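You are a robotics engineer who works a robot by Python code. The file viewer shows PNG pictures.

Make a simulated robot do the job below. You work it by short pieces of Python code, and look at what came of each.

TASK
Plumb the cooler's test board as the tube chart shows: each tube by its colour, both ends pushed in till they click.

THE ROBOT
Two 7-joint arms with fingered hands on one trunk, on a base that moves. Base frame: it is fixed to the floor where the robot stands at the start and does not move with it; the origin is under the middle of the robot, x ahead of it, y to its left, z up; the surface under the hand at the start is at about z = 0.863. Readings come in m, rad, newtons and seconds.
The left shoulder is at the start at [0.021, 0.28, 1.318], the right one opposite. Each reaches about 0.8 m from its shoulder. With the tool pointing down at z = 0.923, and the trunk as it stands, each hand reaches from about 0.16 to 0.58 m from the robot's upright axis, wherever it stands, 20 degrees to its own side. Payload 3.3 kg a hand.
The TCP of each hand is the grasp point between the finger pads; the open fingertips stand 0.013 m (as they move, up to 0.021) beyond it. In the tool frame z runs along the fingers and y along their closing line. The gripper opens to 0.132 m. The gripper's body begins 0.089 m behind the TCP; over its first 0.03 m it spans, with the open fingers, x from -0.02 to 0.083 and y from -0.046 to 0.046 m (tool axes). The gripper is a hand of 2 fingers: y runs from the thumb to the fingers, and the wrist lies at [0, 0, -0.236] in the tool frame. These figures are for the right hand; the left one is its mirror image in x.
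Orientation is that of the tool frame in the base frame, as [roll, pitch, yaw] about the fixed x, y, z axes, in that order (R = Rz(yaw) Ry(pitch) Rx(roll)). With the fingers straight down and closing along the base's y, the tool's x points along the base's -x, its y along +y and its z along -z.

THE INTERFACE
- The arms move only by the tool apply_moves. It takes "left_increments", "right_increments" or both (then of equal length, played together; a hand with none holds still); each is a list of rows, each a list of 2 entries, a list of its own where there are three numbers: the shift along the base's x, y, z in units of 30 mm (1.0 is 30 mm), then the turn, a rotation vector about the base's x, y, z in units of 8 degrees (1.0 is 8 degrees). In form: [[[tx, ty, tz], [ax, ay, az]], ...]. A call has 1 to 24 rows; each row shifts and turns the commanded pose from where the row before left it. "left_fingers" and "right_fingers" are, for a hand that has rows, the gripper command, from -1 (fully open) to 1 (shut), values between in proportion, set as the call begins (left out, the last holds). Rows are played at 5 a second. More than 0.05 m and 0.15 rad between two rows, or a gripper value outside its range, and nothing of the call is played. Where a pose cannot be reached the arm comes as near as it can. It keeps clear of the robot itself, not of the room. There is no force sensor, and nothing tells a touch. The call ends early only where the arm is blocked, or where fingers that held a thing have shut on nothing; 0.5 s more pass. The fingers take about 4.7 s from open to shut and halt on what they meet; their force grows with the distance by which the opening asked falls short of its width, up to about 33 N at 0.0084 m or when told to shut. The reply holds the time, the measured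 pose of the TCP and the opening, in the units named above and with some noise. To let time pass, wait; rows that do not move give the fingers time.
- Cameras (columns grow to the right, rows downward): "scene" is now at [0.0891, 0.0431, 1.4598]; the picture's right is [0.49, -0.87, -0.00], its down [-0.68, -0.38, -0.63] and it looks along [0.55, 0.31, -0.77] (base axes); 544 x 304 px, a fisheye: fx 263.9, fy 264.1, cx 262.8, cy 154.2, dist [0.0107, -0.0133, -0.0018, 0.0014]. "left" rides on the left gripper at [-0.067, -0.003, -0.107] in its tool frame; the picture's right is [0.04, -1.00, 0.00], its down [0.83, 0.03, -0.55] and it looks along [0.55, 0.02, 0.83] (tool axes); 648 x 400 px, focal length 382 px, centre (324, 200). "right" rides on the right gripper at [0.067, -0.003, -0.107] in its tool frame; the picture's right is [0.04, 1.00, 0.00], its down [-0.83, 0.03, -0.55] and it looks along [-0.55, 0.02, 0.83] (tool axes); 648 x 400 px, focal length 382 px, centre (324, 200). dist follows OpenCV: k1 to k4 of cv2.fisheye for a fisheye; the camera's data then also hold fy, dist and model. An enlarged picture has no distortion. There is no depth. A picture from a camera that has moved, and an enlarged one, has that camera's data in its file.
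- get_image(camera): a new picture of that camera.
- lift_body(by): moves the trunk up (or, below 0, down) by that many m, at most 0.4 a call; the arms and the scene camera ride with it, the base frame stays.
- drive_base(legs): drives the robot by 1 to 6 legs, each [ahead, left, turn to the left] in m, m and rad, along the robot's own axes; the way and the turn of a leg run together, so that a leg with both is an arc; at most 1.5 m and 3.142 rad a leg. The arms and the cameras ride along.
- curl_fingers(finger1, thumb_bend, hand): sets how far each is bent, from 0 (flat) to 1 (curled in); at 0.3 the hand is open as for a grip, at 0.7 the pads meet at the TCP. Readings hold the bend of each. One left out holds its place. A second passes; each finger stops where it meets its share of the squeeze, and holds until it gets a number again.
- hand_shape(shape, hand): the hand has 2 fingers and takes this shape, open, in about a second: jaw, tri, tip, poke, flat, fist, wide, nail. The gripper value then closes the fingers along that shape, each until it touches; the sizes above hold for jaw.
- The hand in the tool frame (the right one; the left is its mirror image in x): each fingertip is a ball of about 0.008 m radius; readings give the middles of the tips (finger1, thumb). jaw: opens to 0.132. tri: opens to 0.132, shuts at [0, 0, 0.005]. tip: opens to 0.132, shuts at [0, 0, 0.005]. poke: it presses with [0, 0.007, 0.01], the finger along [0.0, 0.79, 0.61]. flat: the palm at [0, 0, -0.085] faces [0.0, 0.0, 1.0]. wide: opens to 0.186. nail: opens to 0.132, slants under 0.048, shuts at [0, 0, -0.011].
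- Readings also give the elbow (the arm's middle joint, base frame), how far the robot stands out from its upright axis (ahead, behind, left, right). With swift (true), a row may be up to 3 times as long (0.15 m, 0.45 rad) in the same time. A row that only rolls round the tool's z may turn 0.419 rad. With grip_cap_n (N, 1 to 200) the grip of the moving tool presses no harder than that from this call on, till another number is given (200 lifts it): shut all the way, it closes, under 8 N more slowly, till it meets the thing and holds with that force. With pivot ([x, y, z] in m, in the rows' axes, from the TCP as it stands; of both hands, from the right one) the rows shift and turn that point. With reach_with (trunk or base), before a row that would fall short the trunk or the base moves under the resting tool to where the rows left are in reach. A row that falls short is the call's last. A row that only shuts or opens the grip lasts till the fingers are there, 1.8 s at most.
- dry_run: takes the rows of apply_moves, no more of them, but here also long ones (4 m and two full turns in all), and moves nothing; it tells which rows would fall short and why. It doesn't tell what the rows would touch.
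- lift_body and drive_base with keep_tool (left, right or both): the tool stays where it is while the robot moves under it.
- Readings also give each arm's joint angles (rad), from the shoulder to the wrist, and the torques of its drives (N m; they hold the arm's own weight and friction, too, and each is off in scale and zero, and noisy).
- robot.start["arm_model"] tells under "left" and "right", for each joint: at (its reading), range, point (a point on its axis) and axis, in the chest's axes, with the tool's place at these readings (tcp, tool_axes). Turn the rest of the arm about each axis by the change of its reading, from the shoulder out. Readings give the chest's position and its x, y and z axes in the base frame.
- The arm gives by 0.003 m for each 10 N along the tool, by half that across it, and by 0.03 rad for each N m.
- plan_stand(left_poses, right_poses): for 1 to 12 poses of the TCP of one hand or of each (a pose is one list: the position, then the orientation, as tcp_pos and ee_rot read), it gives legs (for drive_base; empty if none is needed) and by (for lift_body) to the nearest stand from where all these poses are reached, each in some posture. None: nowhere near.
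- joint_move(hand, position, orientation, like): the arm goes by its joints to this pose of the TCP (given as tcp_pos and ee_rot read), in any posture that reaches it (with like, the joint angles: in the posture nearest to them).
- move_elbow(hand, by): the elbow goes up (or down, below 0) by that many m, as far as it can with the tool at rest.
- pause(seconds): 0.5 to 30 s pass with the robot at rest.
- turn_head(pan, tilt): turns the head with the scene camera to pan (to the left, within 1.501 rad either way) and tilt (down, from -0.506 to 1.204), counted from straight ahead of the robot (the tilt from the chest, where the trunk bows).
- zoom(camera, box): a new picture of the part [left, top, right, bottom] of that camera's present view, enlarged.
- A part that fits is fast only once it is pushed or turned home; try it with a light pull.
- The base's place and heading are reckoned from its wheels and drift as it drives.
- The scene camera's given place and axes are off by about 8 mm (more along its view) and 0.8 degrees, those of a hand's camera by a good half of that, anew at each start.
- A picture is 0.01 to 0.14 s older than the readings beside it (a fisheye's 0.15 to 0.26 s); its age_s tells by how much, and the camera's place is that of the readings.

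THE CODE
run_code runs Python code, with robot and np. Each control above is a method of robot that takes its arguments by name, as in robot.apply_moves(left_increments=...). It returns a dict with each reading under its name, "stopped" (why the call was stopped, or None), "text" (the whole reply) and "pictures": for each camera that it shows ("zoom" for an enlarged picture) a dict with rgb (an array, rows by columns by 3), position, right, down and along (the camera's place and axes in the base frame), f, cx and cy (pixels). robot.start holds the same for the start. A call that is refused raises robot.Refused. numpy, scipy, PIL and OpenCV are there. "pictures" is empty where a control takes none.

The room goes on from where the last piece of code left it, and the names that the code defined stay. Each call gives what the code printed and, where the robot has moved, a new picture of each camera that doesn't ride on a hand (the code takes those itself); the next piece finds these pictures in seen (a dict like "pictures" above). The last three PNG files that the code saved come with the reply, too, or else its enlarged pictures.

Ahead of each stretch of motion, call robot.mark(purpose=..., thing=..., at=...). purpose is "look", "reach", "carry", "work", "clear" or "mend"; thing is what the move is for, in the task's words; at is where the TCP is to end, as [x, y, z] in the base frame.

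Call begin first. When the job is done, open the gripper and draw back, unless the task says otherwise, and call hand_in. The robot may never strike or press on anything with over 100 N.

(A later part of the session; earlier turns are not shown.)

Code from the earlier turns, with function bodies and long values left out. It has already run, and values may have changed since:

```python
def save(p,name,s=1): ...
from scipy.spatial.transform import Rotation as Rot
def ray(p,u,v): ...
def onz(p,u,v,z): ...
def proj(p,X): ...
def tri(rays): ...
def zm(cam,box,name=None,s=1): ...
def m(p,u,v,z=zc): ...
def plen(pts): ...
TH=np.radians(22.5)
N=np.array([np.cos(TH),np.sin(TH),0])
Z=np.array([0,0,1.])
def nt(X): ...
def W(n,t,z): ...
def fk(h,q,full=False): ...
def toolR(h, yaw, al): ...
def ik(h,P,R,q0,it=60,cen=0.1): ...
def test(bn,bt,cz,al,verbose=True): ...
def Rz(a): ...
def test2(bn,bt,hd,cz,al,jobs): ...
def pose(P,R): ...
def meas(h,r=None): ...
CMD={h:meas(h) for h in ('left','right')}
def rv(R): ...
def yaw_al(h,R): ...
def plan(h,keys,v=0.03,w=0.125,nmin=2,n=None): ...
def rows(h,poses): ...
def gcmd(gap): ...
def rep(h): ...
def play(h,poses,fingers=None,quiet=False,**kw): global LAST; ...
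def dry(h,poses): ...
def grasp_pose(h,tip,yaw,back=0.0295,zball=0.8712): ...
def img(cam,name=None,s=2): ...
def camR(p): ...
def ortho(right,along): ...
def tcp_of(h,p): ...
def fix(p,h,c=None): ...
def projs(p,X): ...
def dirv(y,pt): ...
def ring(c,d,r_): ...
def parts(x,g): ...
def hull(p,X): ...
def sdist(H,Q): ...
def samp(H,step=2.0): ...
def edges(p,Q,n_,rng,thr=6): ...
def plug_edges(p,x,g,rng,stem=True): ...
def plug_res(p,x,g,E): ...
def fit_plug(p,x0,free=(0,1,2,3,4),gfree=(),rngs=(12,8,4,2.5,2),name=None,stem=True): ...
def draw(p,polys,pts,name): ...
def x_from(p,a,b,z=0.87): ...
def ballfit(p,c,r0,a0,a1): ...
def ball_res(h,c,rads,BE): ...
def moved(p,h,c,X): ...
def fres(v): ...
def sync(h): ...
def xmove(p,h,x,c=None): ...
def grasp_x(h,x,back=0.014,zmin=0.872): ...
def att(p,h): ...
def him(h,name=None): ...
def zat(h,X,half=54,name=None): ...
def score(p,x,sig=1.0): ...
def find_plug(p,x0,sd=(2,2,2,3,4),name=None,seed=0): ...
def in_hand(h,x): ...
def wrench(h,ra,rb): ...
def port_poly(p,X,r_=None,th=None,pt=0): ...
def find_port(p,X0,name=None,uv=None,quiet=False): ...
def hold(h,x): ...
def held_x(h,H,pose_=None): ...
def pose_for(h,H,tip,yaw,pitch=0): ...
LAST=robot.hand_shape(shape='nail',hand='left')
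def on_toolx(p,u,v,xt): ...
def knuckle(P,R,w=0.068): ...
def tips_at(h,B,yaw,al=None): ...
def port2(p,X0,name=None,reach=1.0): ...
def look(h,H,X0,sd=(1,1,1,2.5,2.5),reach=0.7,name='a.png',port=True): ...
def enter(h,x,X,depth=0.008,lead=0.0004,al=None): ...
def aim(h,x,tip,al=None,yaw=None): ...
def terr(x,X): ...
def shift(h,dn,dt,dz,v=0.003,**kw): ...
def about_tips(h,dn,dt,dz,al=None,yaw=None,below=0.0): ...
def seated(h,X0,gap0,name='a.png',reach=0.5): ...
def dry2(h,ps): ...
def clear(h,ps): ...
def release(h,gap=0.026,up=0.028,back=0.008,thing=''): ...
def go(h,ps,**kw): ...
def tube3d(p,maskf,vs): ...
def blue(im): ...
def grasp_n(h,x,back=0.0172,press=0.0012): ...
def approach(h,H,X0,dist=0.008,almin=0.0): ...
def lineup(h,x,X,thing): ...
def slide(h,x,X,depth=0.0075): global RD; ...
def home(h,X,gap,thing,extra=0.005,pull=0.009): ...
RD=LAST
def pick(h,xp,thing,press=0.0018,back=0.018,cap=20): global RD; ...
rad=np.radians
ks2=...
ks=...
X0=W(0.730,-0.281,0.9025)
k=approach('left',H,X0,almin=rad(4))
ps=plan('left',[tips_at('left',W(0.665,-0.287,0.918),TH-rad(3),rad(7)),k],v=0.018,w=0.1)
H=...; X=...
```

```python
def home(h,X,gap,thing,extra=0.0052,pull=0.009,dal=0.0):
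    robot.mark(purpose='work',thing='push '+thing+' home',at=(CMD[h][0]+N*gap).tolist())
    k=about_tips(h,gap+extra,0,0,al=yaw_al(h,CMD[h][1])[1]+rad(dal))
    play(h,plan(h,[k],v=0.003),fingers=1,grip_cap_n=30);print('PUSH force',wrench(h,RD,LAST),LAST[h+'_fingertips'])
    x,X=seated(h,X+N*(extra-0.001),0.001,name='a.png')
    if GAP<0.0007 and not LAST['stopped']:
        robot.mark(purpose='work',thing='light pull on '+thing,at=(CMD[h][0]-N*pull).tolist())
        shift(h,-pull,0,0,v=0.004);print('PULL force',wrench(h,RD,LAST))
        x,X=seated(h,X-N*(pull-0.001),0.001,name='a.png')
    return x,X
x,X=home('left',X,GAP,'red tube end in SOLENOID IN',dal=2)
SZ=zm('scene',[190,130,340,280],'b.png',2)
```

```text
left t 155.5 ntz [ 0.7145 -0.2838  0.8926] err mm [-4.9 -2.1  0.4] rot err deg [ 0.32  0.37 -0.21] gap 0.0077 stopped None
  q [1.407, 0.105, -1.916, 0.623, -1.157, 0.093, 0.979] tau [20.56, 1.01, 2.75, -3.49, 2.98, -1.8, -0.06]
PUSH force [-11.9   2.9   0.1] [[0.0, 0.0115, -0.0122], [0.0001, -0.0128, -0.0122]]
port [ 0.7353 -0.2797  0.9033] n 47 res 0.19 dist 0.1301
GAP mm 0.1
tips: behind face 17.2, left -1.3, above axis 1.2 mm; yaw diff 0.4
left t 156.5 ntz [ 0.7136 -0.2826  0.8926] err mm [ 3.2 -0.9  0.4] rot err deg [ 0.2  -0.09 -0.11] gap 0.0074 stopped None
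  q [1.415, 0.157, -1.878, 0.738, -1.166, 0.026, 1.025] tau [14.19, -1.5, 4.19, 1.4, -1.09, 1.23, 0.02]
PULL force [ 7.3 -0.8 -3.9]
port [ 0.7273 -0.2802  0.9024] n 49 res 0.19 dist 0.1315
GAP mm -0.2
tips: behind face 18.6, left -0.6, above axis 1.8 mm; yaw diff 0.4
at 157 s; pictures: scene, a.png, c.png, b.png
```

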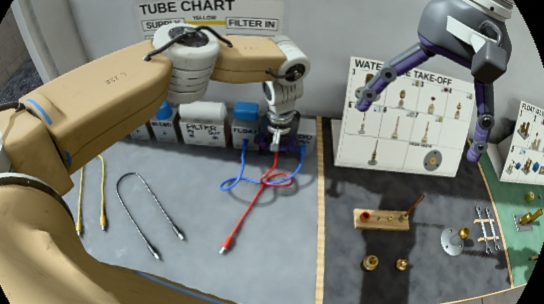

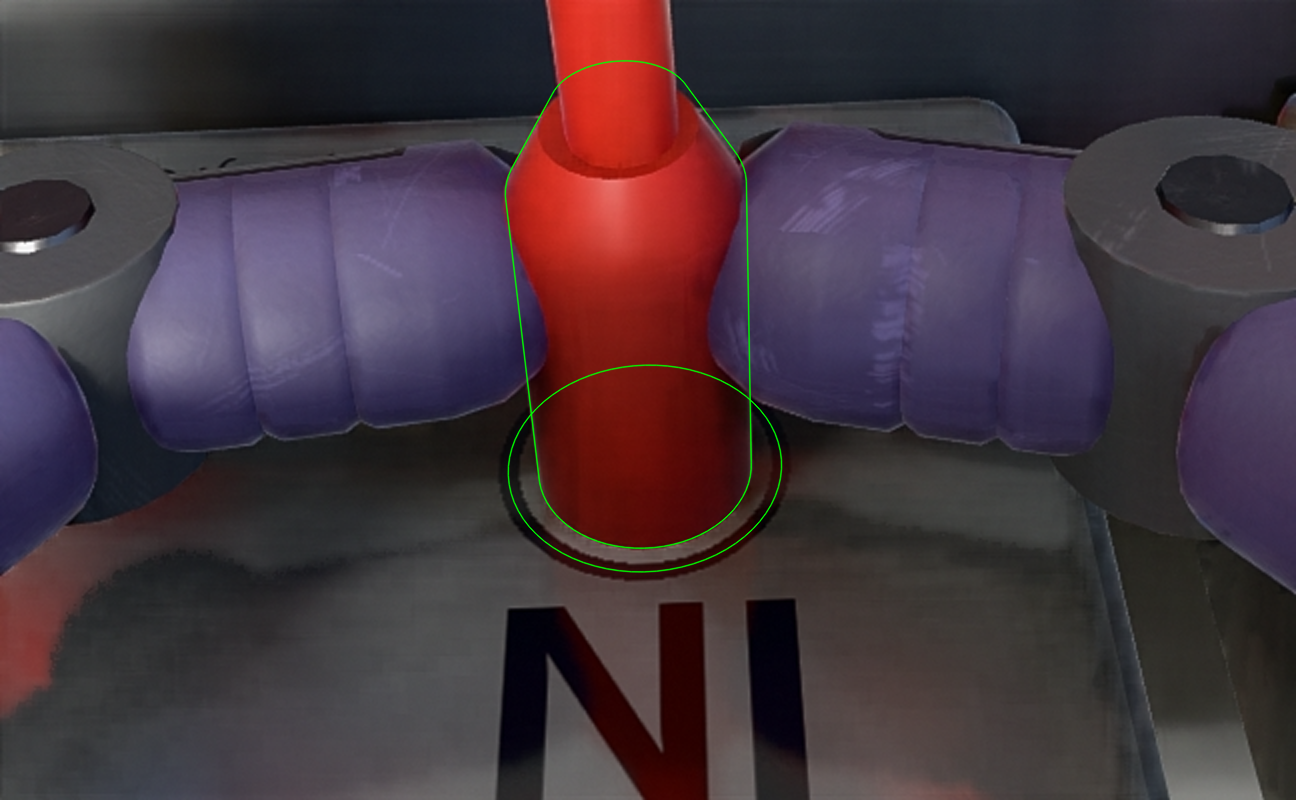

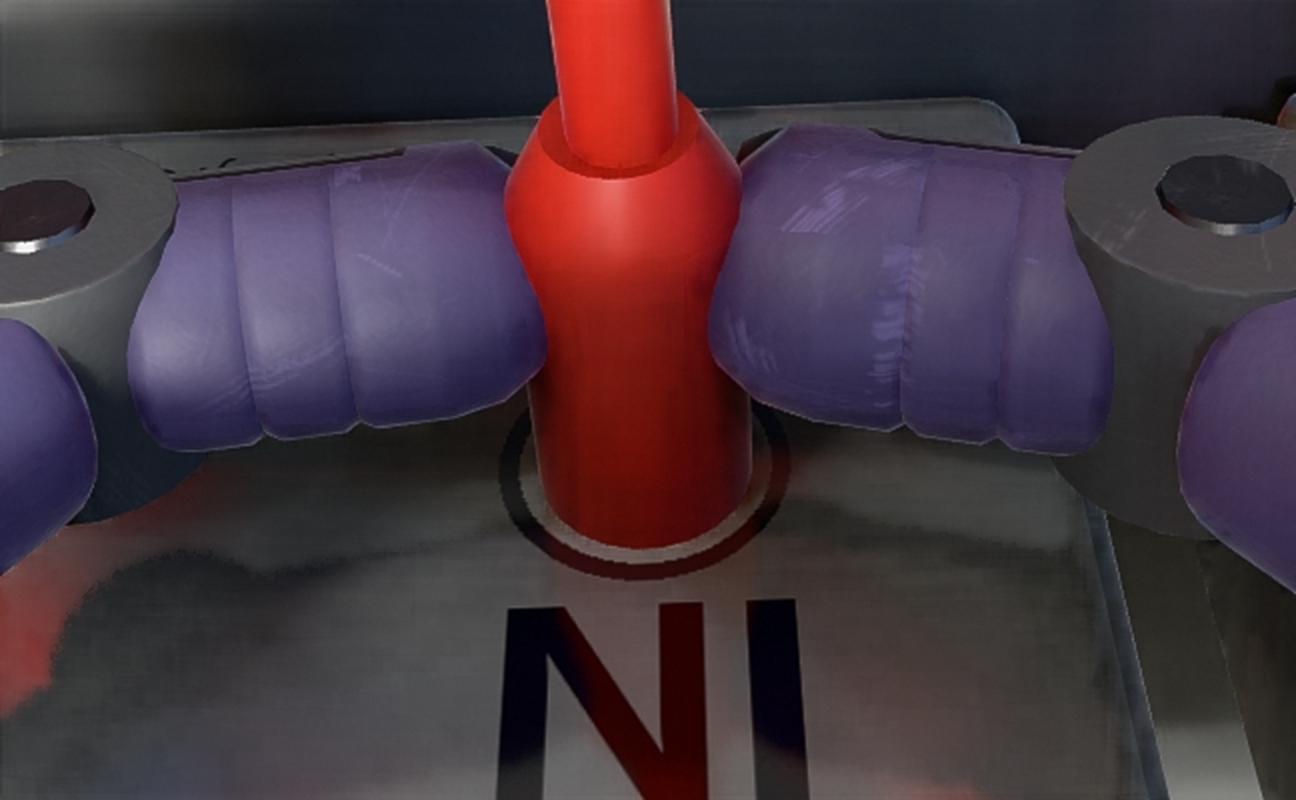

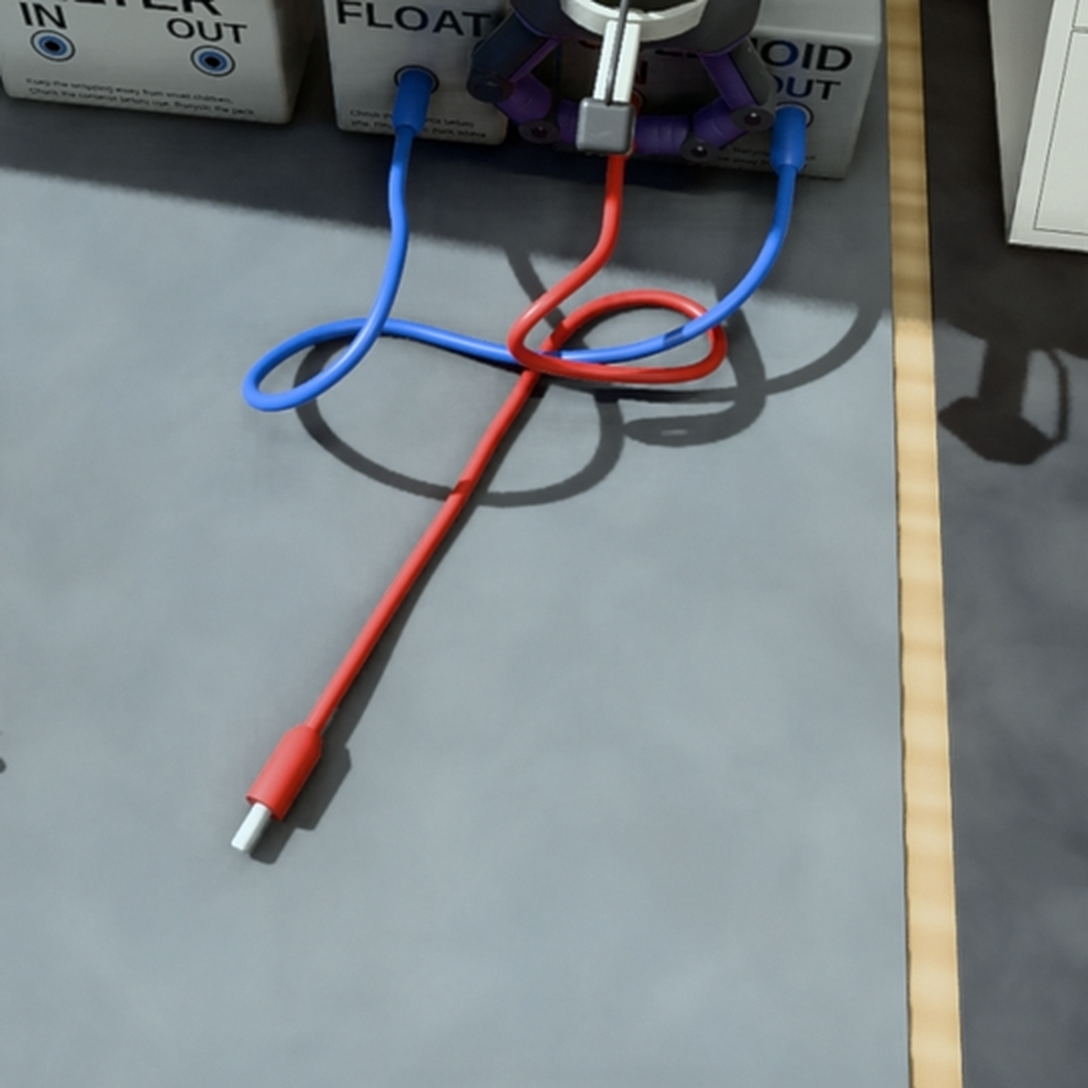

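```python
AL=rad(8)
OFFS=W(-0.0005,-0.006,0)
def from_scene(p,a,b):
    x_=x_from(p,a,b);x_,g,E,q=fit_plug(p,x_,free=(0,1,3),rngs=(3,2,2));x_[:3]+=OFFS;print(nt(x_[:3]),np.degrees(x_[3]-TH)%360,q);return x_
xp=from_scene(SZ,(241,845),(315,728))
release('left',thing='red tube end in SOLENOID IN',up=0.04,back=0.008,gap=0.027)
G=grasp_n('left',xp)
ks=[tips_at('left',W(0.63,-0.285,0.975),TH-rad(65)),tips_at('left',W(0.50,-0.215,0.955),TH-rad(165)),(G[0]+Z*0.032,G[1])]
ps=plan('left',ks,v=0.03,w=0.147);print(len(ps),clear('left',ps));dry2('left',ps)
assert clear('left',ps).min()>2
robot.mark(purpose='reach',thing='red tube, second end',at=G[0].tolist())
go('left',ps)
him('left','b.png')
p=zat('left',xp[:3]-dirv(*xp[3:])*0.008,100);xp=find_plug(p,xp,sd=(2.5,2.5,1,2,1.5),name='a.png');in_hand('left',xp)
```

```text
[ 0.4315 -0.1908  0.87  ] 158.62029603966155 (0.26, 0.99)
left t 159.5 ntz [ 0.7013 -0.2821  0.9322] err mm [-1.  -0.4  0. ] rot err deg [ 0.2  -0.14 -0.22] gap 0.0283 stopped None
  q [1.492, 0.237, -1.801, 0.942, -1.269, -0.031, 1.115] tau [15.27, -0.84, 3.99, -0.07, 0.14, 0.13, -0.02]
26 [ 20  22  25  26  28  31  35  39  45  52  61  70  79  90 102 116 132 148 166 185 205 153 165 177 188 193]
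13 every row is in reach
left fingertips at the last pose, as now bent (base frame): [[0.489, 0.01, 0.901], [0.489, -0.034, 0.901]]
left t 166.6 ntz [ 0.4469 -0.1986  0.89  ] err mm [ 0.7 -2.3 -0.2] rot err deg [-0.22  0.3  -0.07] gap 0.0283 stopped None
  q [1.559, 0.443, -2.168, 2.089, -1.031, -0.159, -1.555] tau [10.81, -0.59, 4.48, 1.4, 0.09, 0.22, -0.02]
plug F [ 0.432  -0.1912  0.8699] yaw-TH 159.95 pitch -0.32 (0.25, 0.98) [0.85, 0.85, 0.85]
tips: behind face 17.1, left -0.2, above axis 31.2 mm; yaw diff 1.3
at 167 s; pictures: scene, b.png, a.png
```

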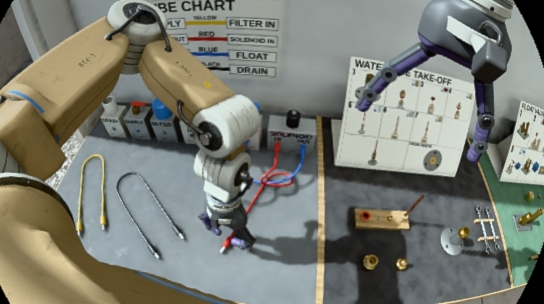

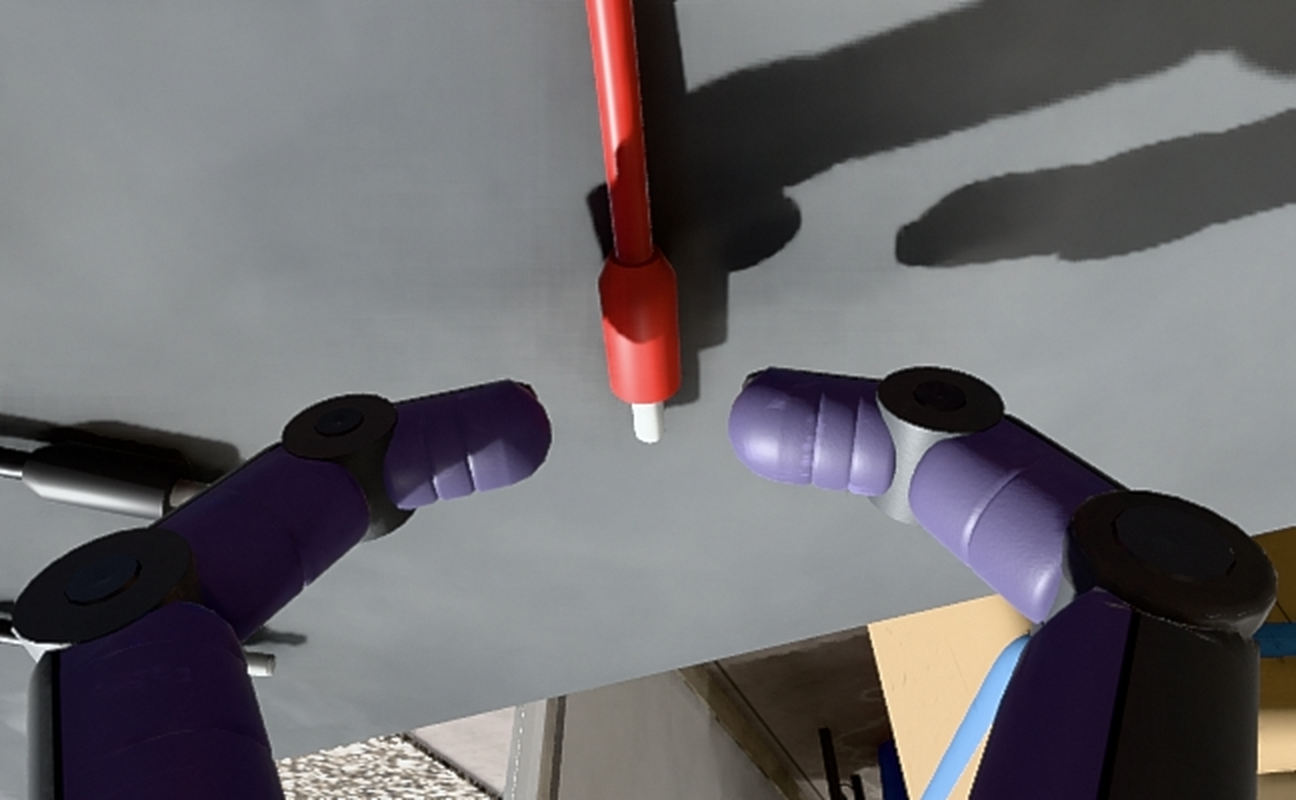

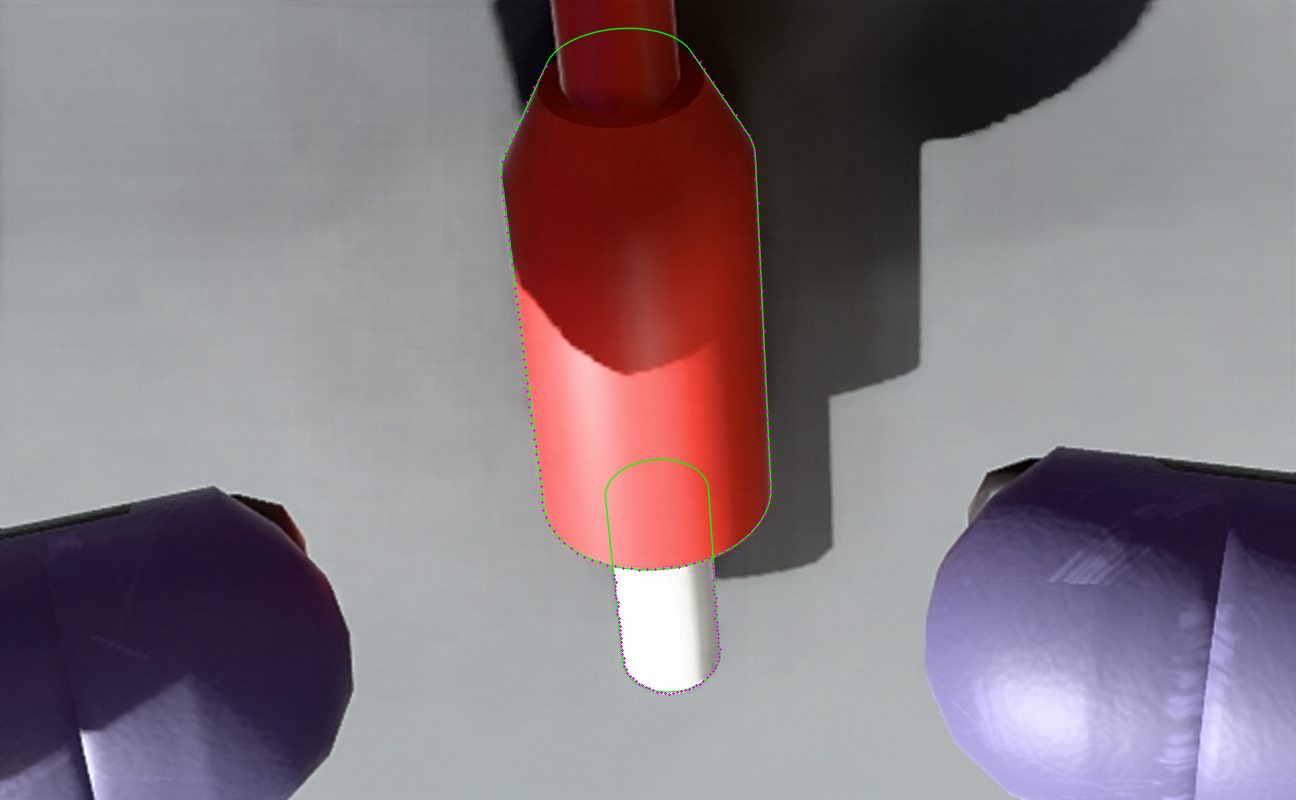

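```python
AL=rad(6)
x,H=pick('left',xp,'red tube, second end',press=0.002)
X0=W(0.7298,-0.1055,0.9025)
P,R=CMD['left']
ks=[(P+Z*0.02,Rz(0.1)@R),tips_at('left',W(0.455,-0.175,0.945),TH-rad(120),rad(12)),tips_at('left',W(0.57,-0.115,0.972),TH-rad(35),rad(14)),tips_at('left',W(0.66,-0.105,0.928),TH,rad(8)),approach('left',H,X0,almin=rad(5))]
ps=plan('left',ks,v=0.03,w=0.147);print(len(ps),clear('left',ps));dry2('left',ps)
```

```text
left t 168.1 ntz [ 0.4472 -0.1979  0.8592] err mm [-0.8 -1.2  1.9] rot err deg [-0.17  0.63 -0.54] gap 0.0293 stopped None
  q [1.477, 0.431, -2.196, 2.023, -0.988, -0.25, -1.595] tau [10.15, -0.64, 3.61, 0.64, 0.16, -0.23, 0.06]
force [-1.   0.6  6.4] [[-0.0001, 0.0223, -0.0122], [-0.0004, -0.0226, -0.0123]]
plug F [ 0.4322 -0.1913  0.8672] yaw-TH 160.36 pitch -0.76 (0.25, 1.0) [0.86, 0.86, 0.86]
tips: behind face 18.3, left -0.0, above axis 2.0 mm; yaw diff 0.4
left t 169.1 ntz [ 0.4471 -0.1983  0.858 ] err mm [-0.9 -1.5  0.7] rot err deg [-0.17  0.63 -0.54] gap 0.0117 stopped None
  q [1.473, 0.431, -2.196, 2.019, -0.986, -0.25, -1.595] tau [10.59, 0.32, 3.12, 1.58, -0.26, 0.19, 0.03]
raw off [-1.1 -2.2  2.6] [-0.23  0.42 -0.53] [[0.0002, 0.0104, -0.0139], [0.0002, -0.0128, -0.0139]]
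plug F [ 0.4313 -0.1928  0.8682] yaw 162.4 pitch -0.73 (0.22, 0.92) 0.63
tips: behind face 18.4, left -0.1, above axis 2.7 mm; yaw diff 2.4
tip - port mm [-15.22   3.03   0.78]
28 [190 192 192 191 190 190 192 197 203 211 212 207 201 194 185 174 163 152 143 134 125 118 111  96  80  58  40  30]
14 every row is in reach
left fingertips at the last pose, as now bent (base frame): [[0.68, 0.153, 0.905], [0.672, 0.175, 0.906]]
at 169 s; pictures: scene, a.png, b.png
```

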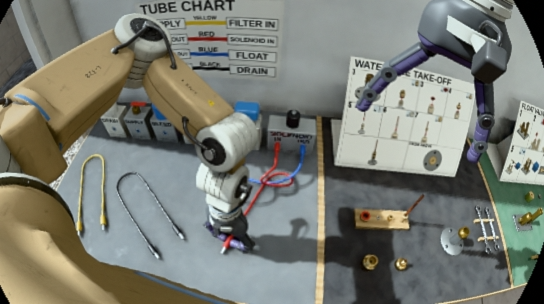

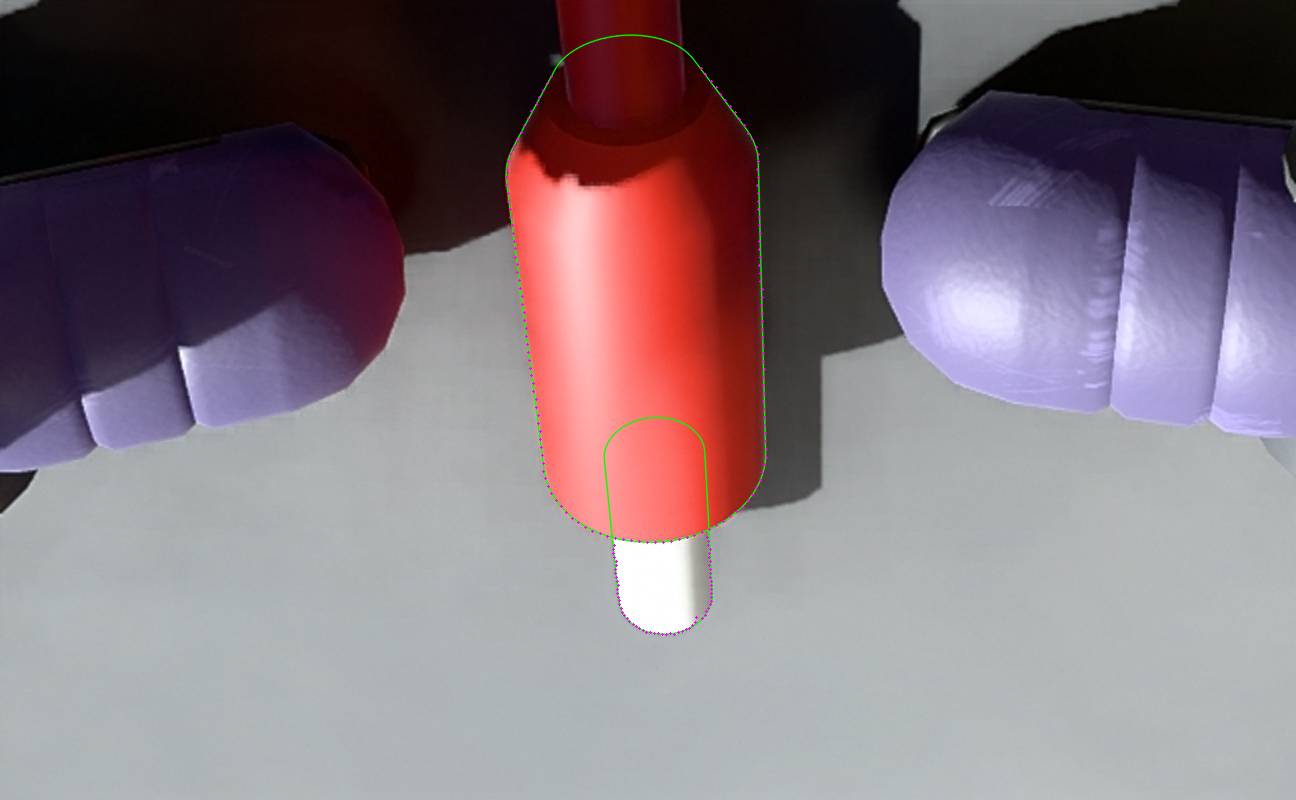

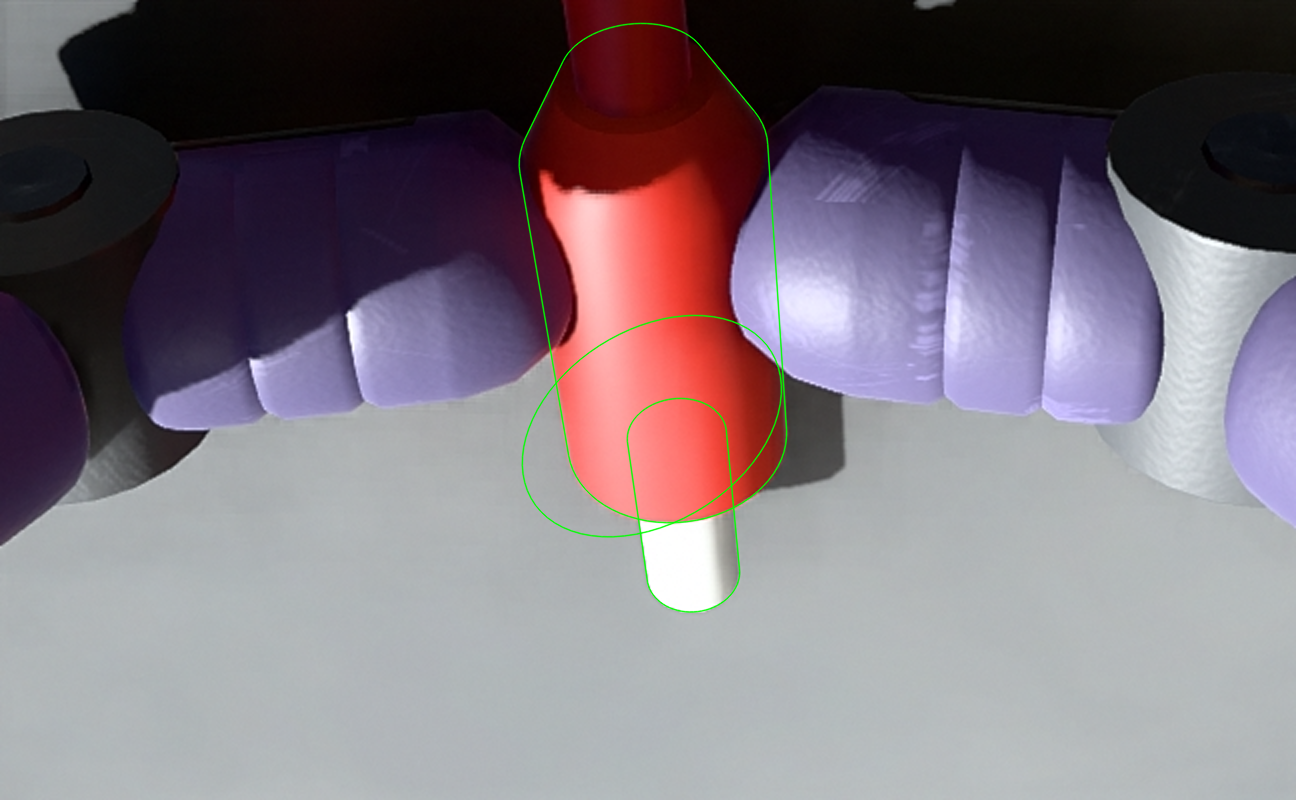

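```python
robot.mark(purpose='carry',thing='red tube end to FILTER OUT',at=ks[-1][0].tolist())
ps=plan('left',ks[:3]+[tips_at('left',W(0.62,-0.108,0.955),TH-rad(14),rad(11))],v=0.03,w=0.149);print(len(ps))
go('left',ps)
SZ=zm('scene',[190,130,320,240],'b.png',2)
if not LAST['stopped']:
    x,_=look('left',H,X0,port=False);H=hold('left',x);print(np.degrees(yaw_al('left',CMD['left'][1])))
```

```text
24
left t 174.3 ntz [ 0.6217 -0.1116  0.9441] err mm [-0.2 -2.8 -0.4] rot err deg [ 0.2  -0.05 -0.38] gap 0.0091 stopped None
  q [1.674, 0.96, -2.033, 2.002, -1.122, -0.286, 1.138] tau [10.29, -0.92, 5.35, 0.78, 0.25, -0.09, 0.0]
raw off [-1.8 -1.5  1. ] [ 0.19 -0.19 -0.43] [[-0.0001, 0.0107, -0.0124], [0.0006, -0.0128, -0.0128]]
plug F [ 0.6381 -0.1125  0.958 ] yaw-TH -16.54 pitch -11.71 (0.59, 0.69) [0.38, 0.33, 0.28]
tips: behind face 18.2, left -0.1, above axis -4.9 mm; yaw diff -2.5
tip - port mm [-77.61 -11.18  52.44]
[ 8.5 11. ]
at 175 s; pictures: scene, b.png, a.png
```

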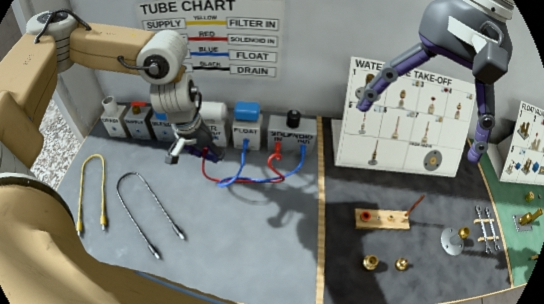

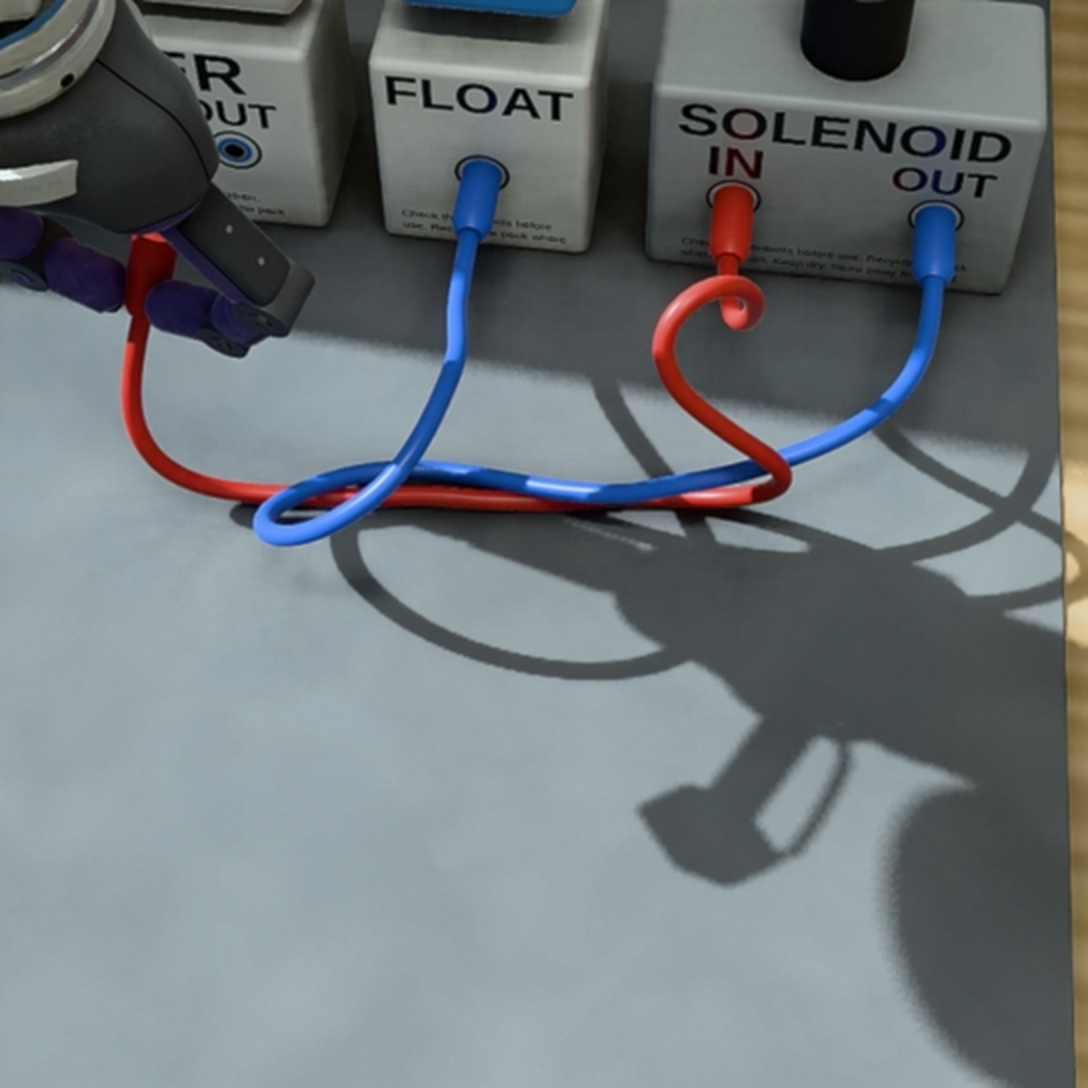

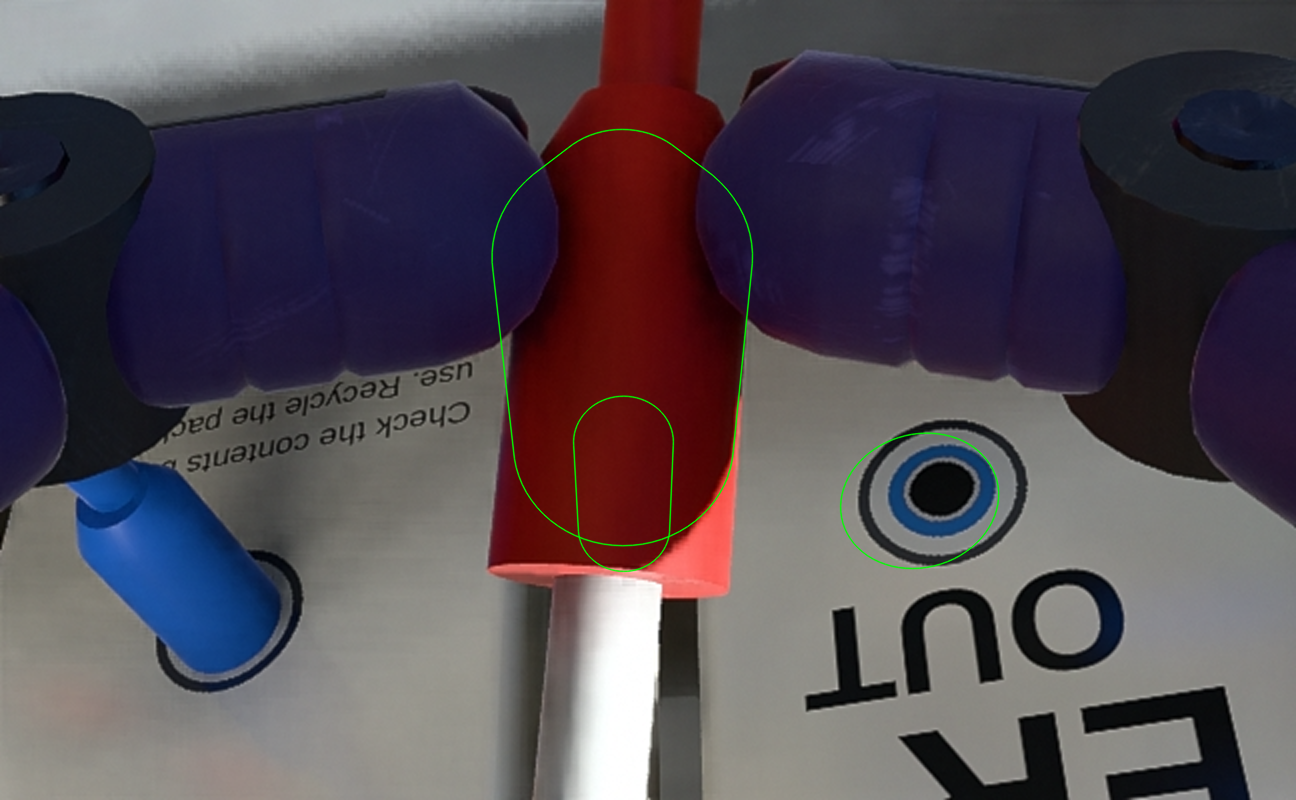

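```python
P,R=CMD['left'];Bc=P+R@np.array([0,-0.001,-0.0126]);d=dirv(TH-rad(18),rad(52))
x0=np.r_[Bc+d*0.02+dirv(TH-rad(14),rad(-38))*0.004,TH-rad(18),rad(52)]
p=zat('left',x0[:3]-d*0.006,140);x=find_plug(p,x0,sd=(1.5,1.5,1.5,5,5),name='a.png');in_hand('left',x)
him('left','b.png')
ks=[tips_at('left',W(0.618,-0.068,0.895),TH+rad(30),rad(-10)),tips_at('left',W(0.618,-0.056,0.8745),TH+rad(42),rad(-2))]
ps=plan('left',ks,v=0.012,w=0.11);dry('left',ps)
```

```text
plug F [ 0.6343 -0.1122  0.9707] yaw-TH -26.42 pitch 62.93 (0.25, 0.96) [0.74, 0.74, 0.74]
tips: behind face 19.1, left -1.9, above axis 7.1 mm; yaw diff -12.4
13 every row is in reach
left fingertips at the last pose, as now bent (base frame): [[0.602, 0.179, 0.876], [0.581, 0.189, 0.876]]
at 175 s; pictures: scene, a.png, b.png
```

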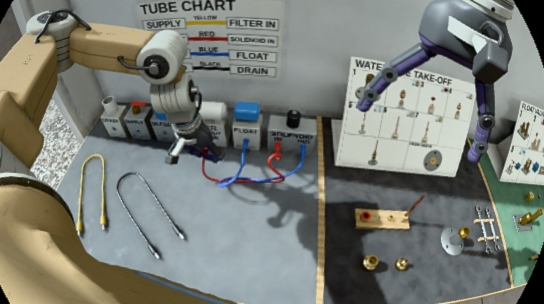

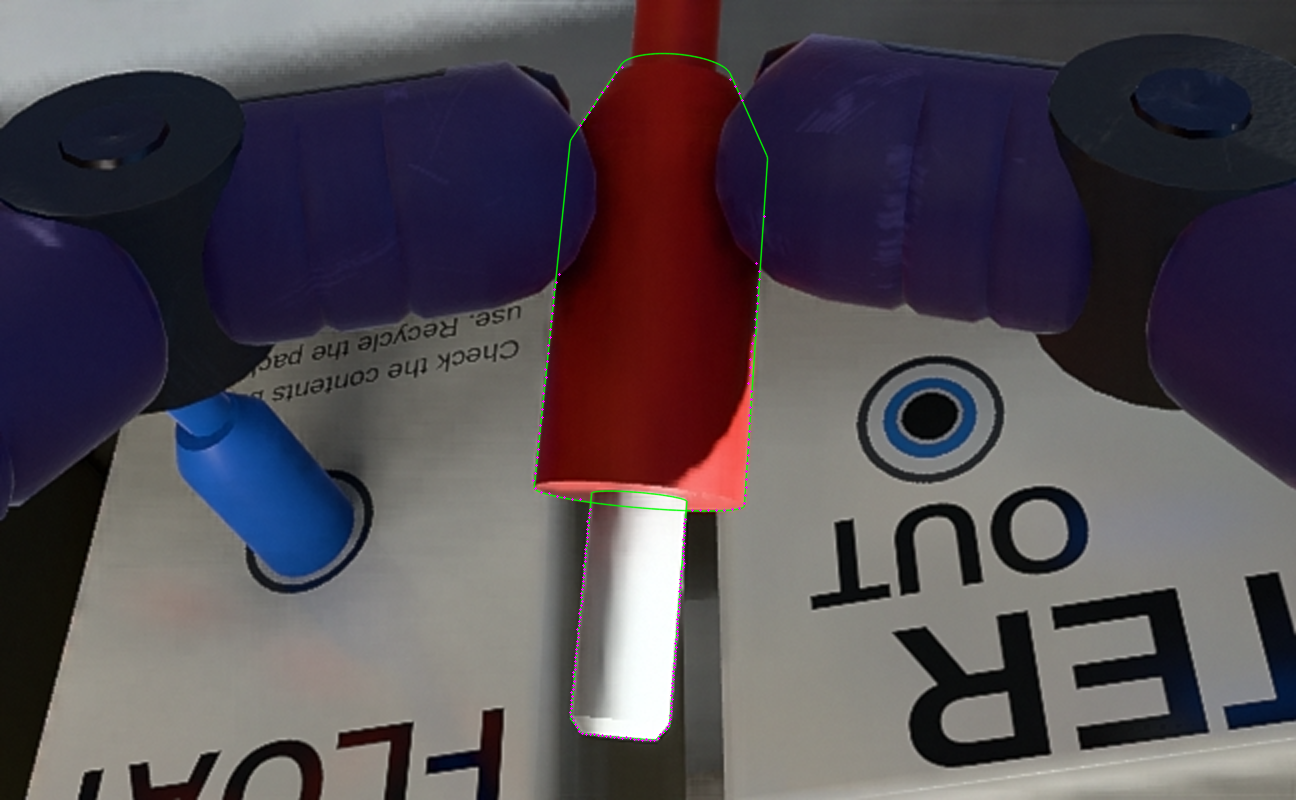

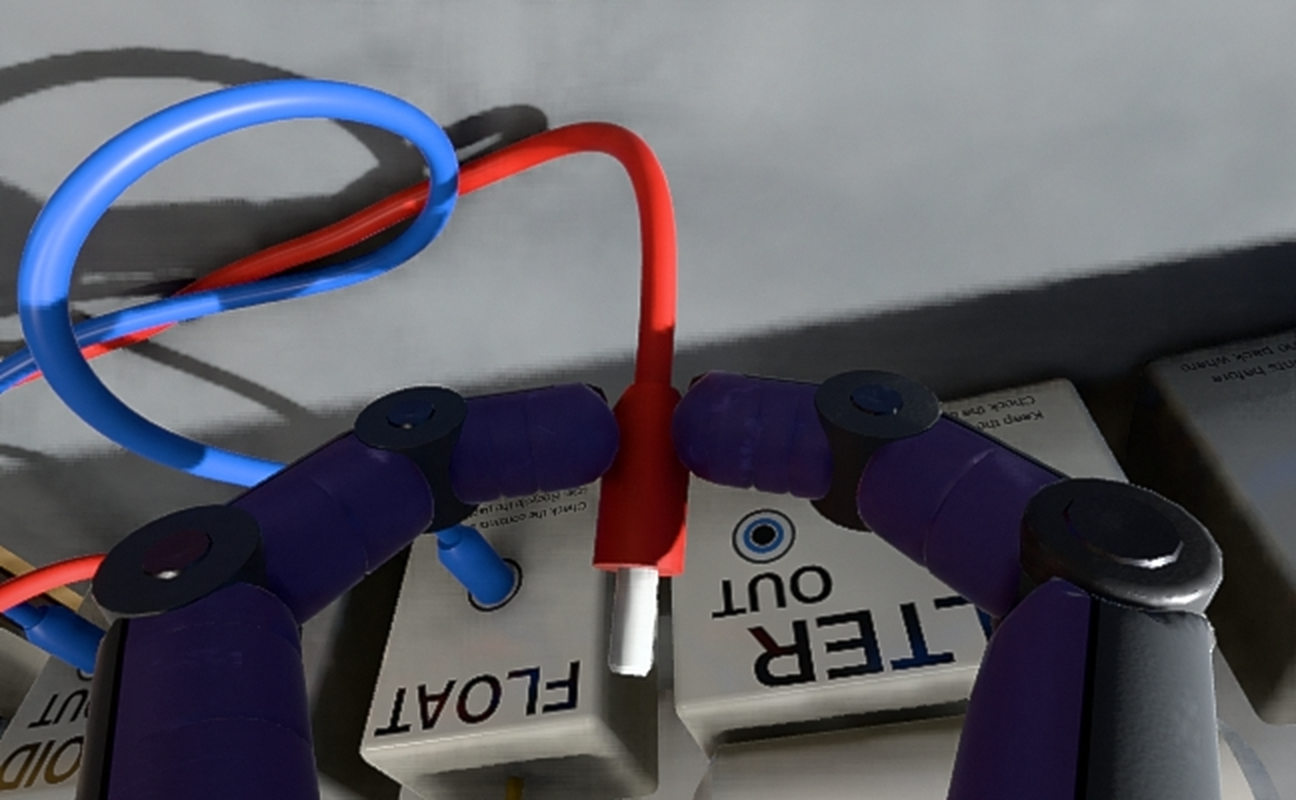

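```python
ks=[tips_at('left',W(0.615,-0.07,0.915),TH+rad(50),rad(-6)),tips_at('left',W(0.615,-0.042,0.877),TH+rad(70),rad(-3))]
ps=plan('left',ks,v=0.012,w=0.13);dry('left',ps)
robot.mark(purpose='mend',thing='red tube, lay the second end flat',at=ks[-1][0].tolist());RD=LAST
go('left',ps);print(LAST['left_fingertips'])
him('left','a.png');SZ=zm('scene',[170,120,320,240],'b.png',2)
```

```text
15 every row is in reach
left fingertips at the last pose, as now bent (base frame): [[0.595, 0.196, 0.878], [0.571, 0.195, 0.879]]
left t 177.6 ntz [ 0.6156 -0.0483  0.8748] err mm [ 0.5 -5.7  8.5] rot err deg [-0.55  0.57 -3.65] gap 0.0001 stopped stopped in row 14 (left hand): the held thing left the tool; the commanded pose is now the measured one
  q [1.417, 1.04, -1.944, 1.644, -1.037, -0.059, 2.14] tau [9.92, 0.91, 4.92, 0.71, -0.06, 0.28, 0.05]
t: 177.6
left_tcp_pos: [0.5872, 0.1909, 0.8748]
left_ee_rot: [-3.136, 0.065, 1.551]
left_finger_gap: 0.0001
left_shape: nail
left_bend: [0.75, 0.84]
left_fingertips: [[0.0, 0.0056, -0.01], [-0.0002, -0.0068, -0.0101]]
left_joint angles: [1.417, 1.04, -1.944, 1.644, -1.037, -0.059, 2.14]
left_joint torques: [9.92, 0.91, 4.92, 0.71, -0.06, 0.28, 0.05]
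left_elbow: [0.4348, 0.2937, 1.279]
right_tcp_pos: [0.5923, -0.2419, 1.2671]
right_ee_rot: [-3.139, -0.001, 3.138]
right_finger_gap: 0.1319
right_shape: jaw
right_bend: [0.3, 0.3]
right_fingertips: [[-0.0003, 0.0742, 0.0053], [0.0006, -0.0743, 0.0054]]
right_joint angles: [2.611, -0.218, -2.112, 1.335, -1.012, 1.154, 1.604]
right_joint torques: [9.76, 6.59, 1.72, -4.6, 0.02, -0.02, 0.0]
right_elbow: [0.4246, -0.4154, 1.5499]
left joints allow a turn about the tool's z of: [5.236, -0.873]
trunk travel left (down, up): [-0.599, 0.161]
robot x, y, heading: [0.246, -0.2229, -0.004]
stands out: [0.401, 0.291, 0.59, 0.339]
chest position: [0.2516, -0.2214, 1.318]
chest axes: [[1.0, -0.0018, -0.0081], [0.0018, 1.0, -0.0024], [0.0081, 0.0024, 1.0]]
head pan, tilt: [0.51, 0.881]
stopped in row 14 (left hand): the held thing left the tool; the commanded pose is now the measured one
[[0.0, 0.0056, -0.01], [-0.0002, -0.0068, -0.0101]]
at 178 s; pictures: scene, a.png, b.png
```

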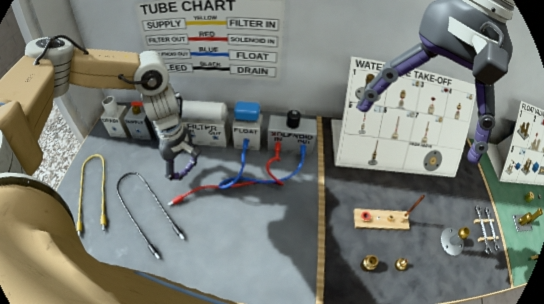

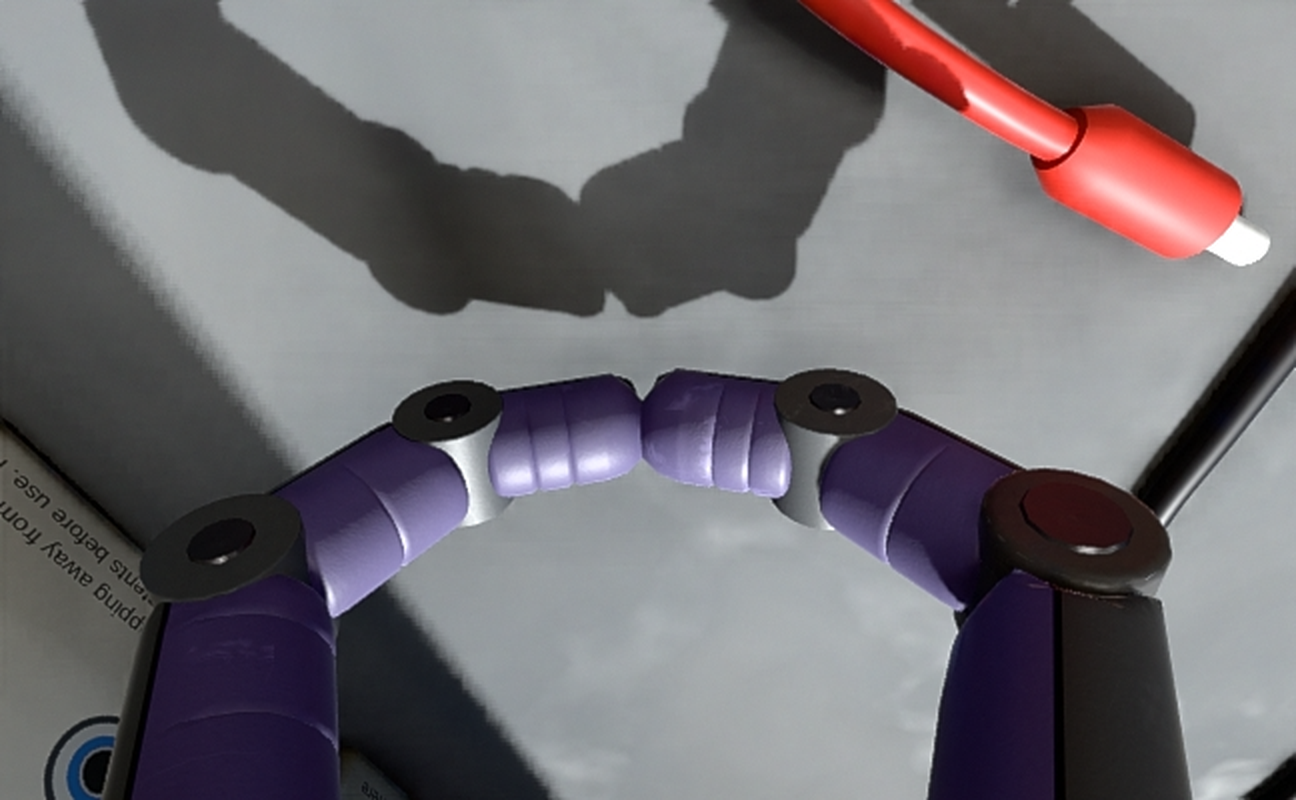

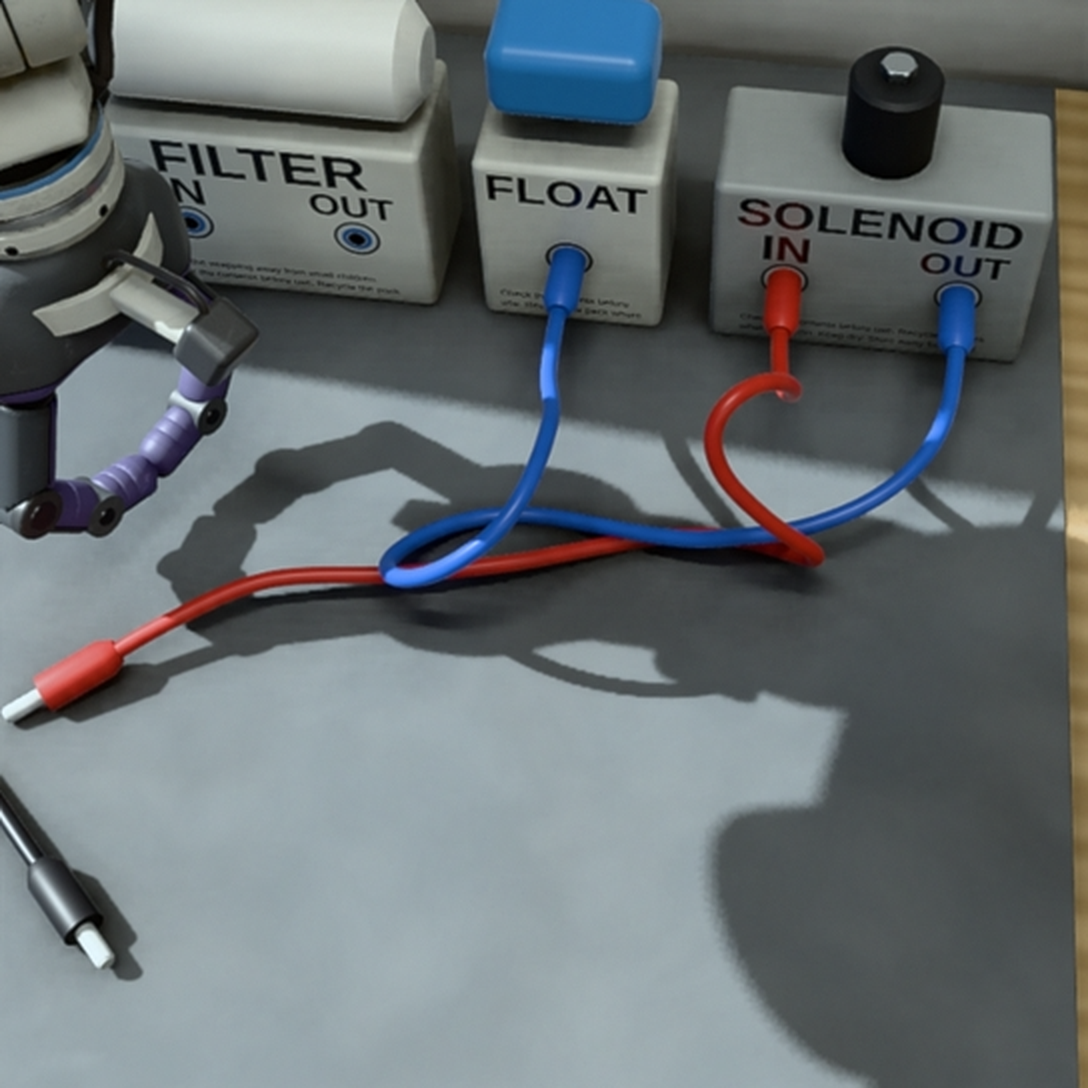

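```python
pr=img('left');Pm,Rm=meas('left');Pc,Rc=tcp_of('left',pr)
CMD['left']=((Pm+Pc)/2+W(0.0008,0.0012,-0.0005),Rot.from_matrix([Rm,Rc]).mean().as_matrix());print(nt(CMD['left'][0]))
L10=him('left');x0=x_from(L10,(1250,248),(1062,138),z=0.873)
p=zat('left',x0[:3]-dirv(*x0[3:])*0.008,90);xp=find_plug(p,x0+[0,0,-0.002,0,-0.1],sd=(2,2,2,4,5),name='a.png')
print('black',nt(m(L10,1290,310,z=0.866)),nt(m(L10,1155,500,z=0.866)))
AL=rad(0)
G=grasp_n('left',xp);ps=plan('left',[(G[0]+Z*0.03,G[1]),G],v=0.02);dry('left',ps)
```

```text
[ 0.6152 -0.047   0.8739]
plug F [ 0.5265 -0.0354  0.8682] yaw-TH 129.06 pitch -10.35 (0.25, 0.95) [0.85, 0.85, 0.85]
black [ 0.5125 -0.0099  0.866 ] [0.5381 0.0217 0.866 ]
12 left hand would fall short: row 8, 9, 10 (row 8: joint 7 at its end (1 is at the shoulder); short by 0.007 m and 0.105 rad; another posture of the arm reaches the last pose; with reach_with the robot looks for a place from which the rows are in reach)
left fingertips at the last pose, as now bent (base frame): [[0.518, 0.164, 0.867], [0.512, 0.152, 0.867]]
at 178 s; pictures: scene, a.png
```

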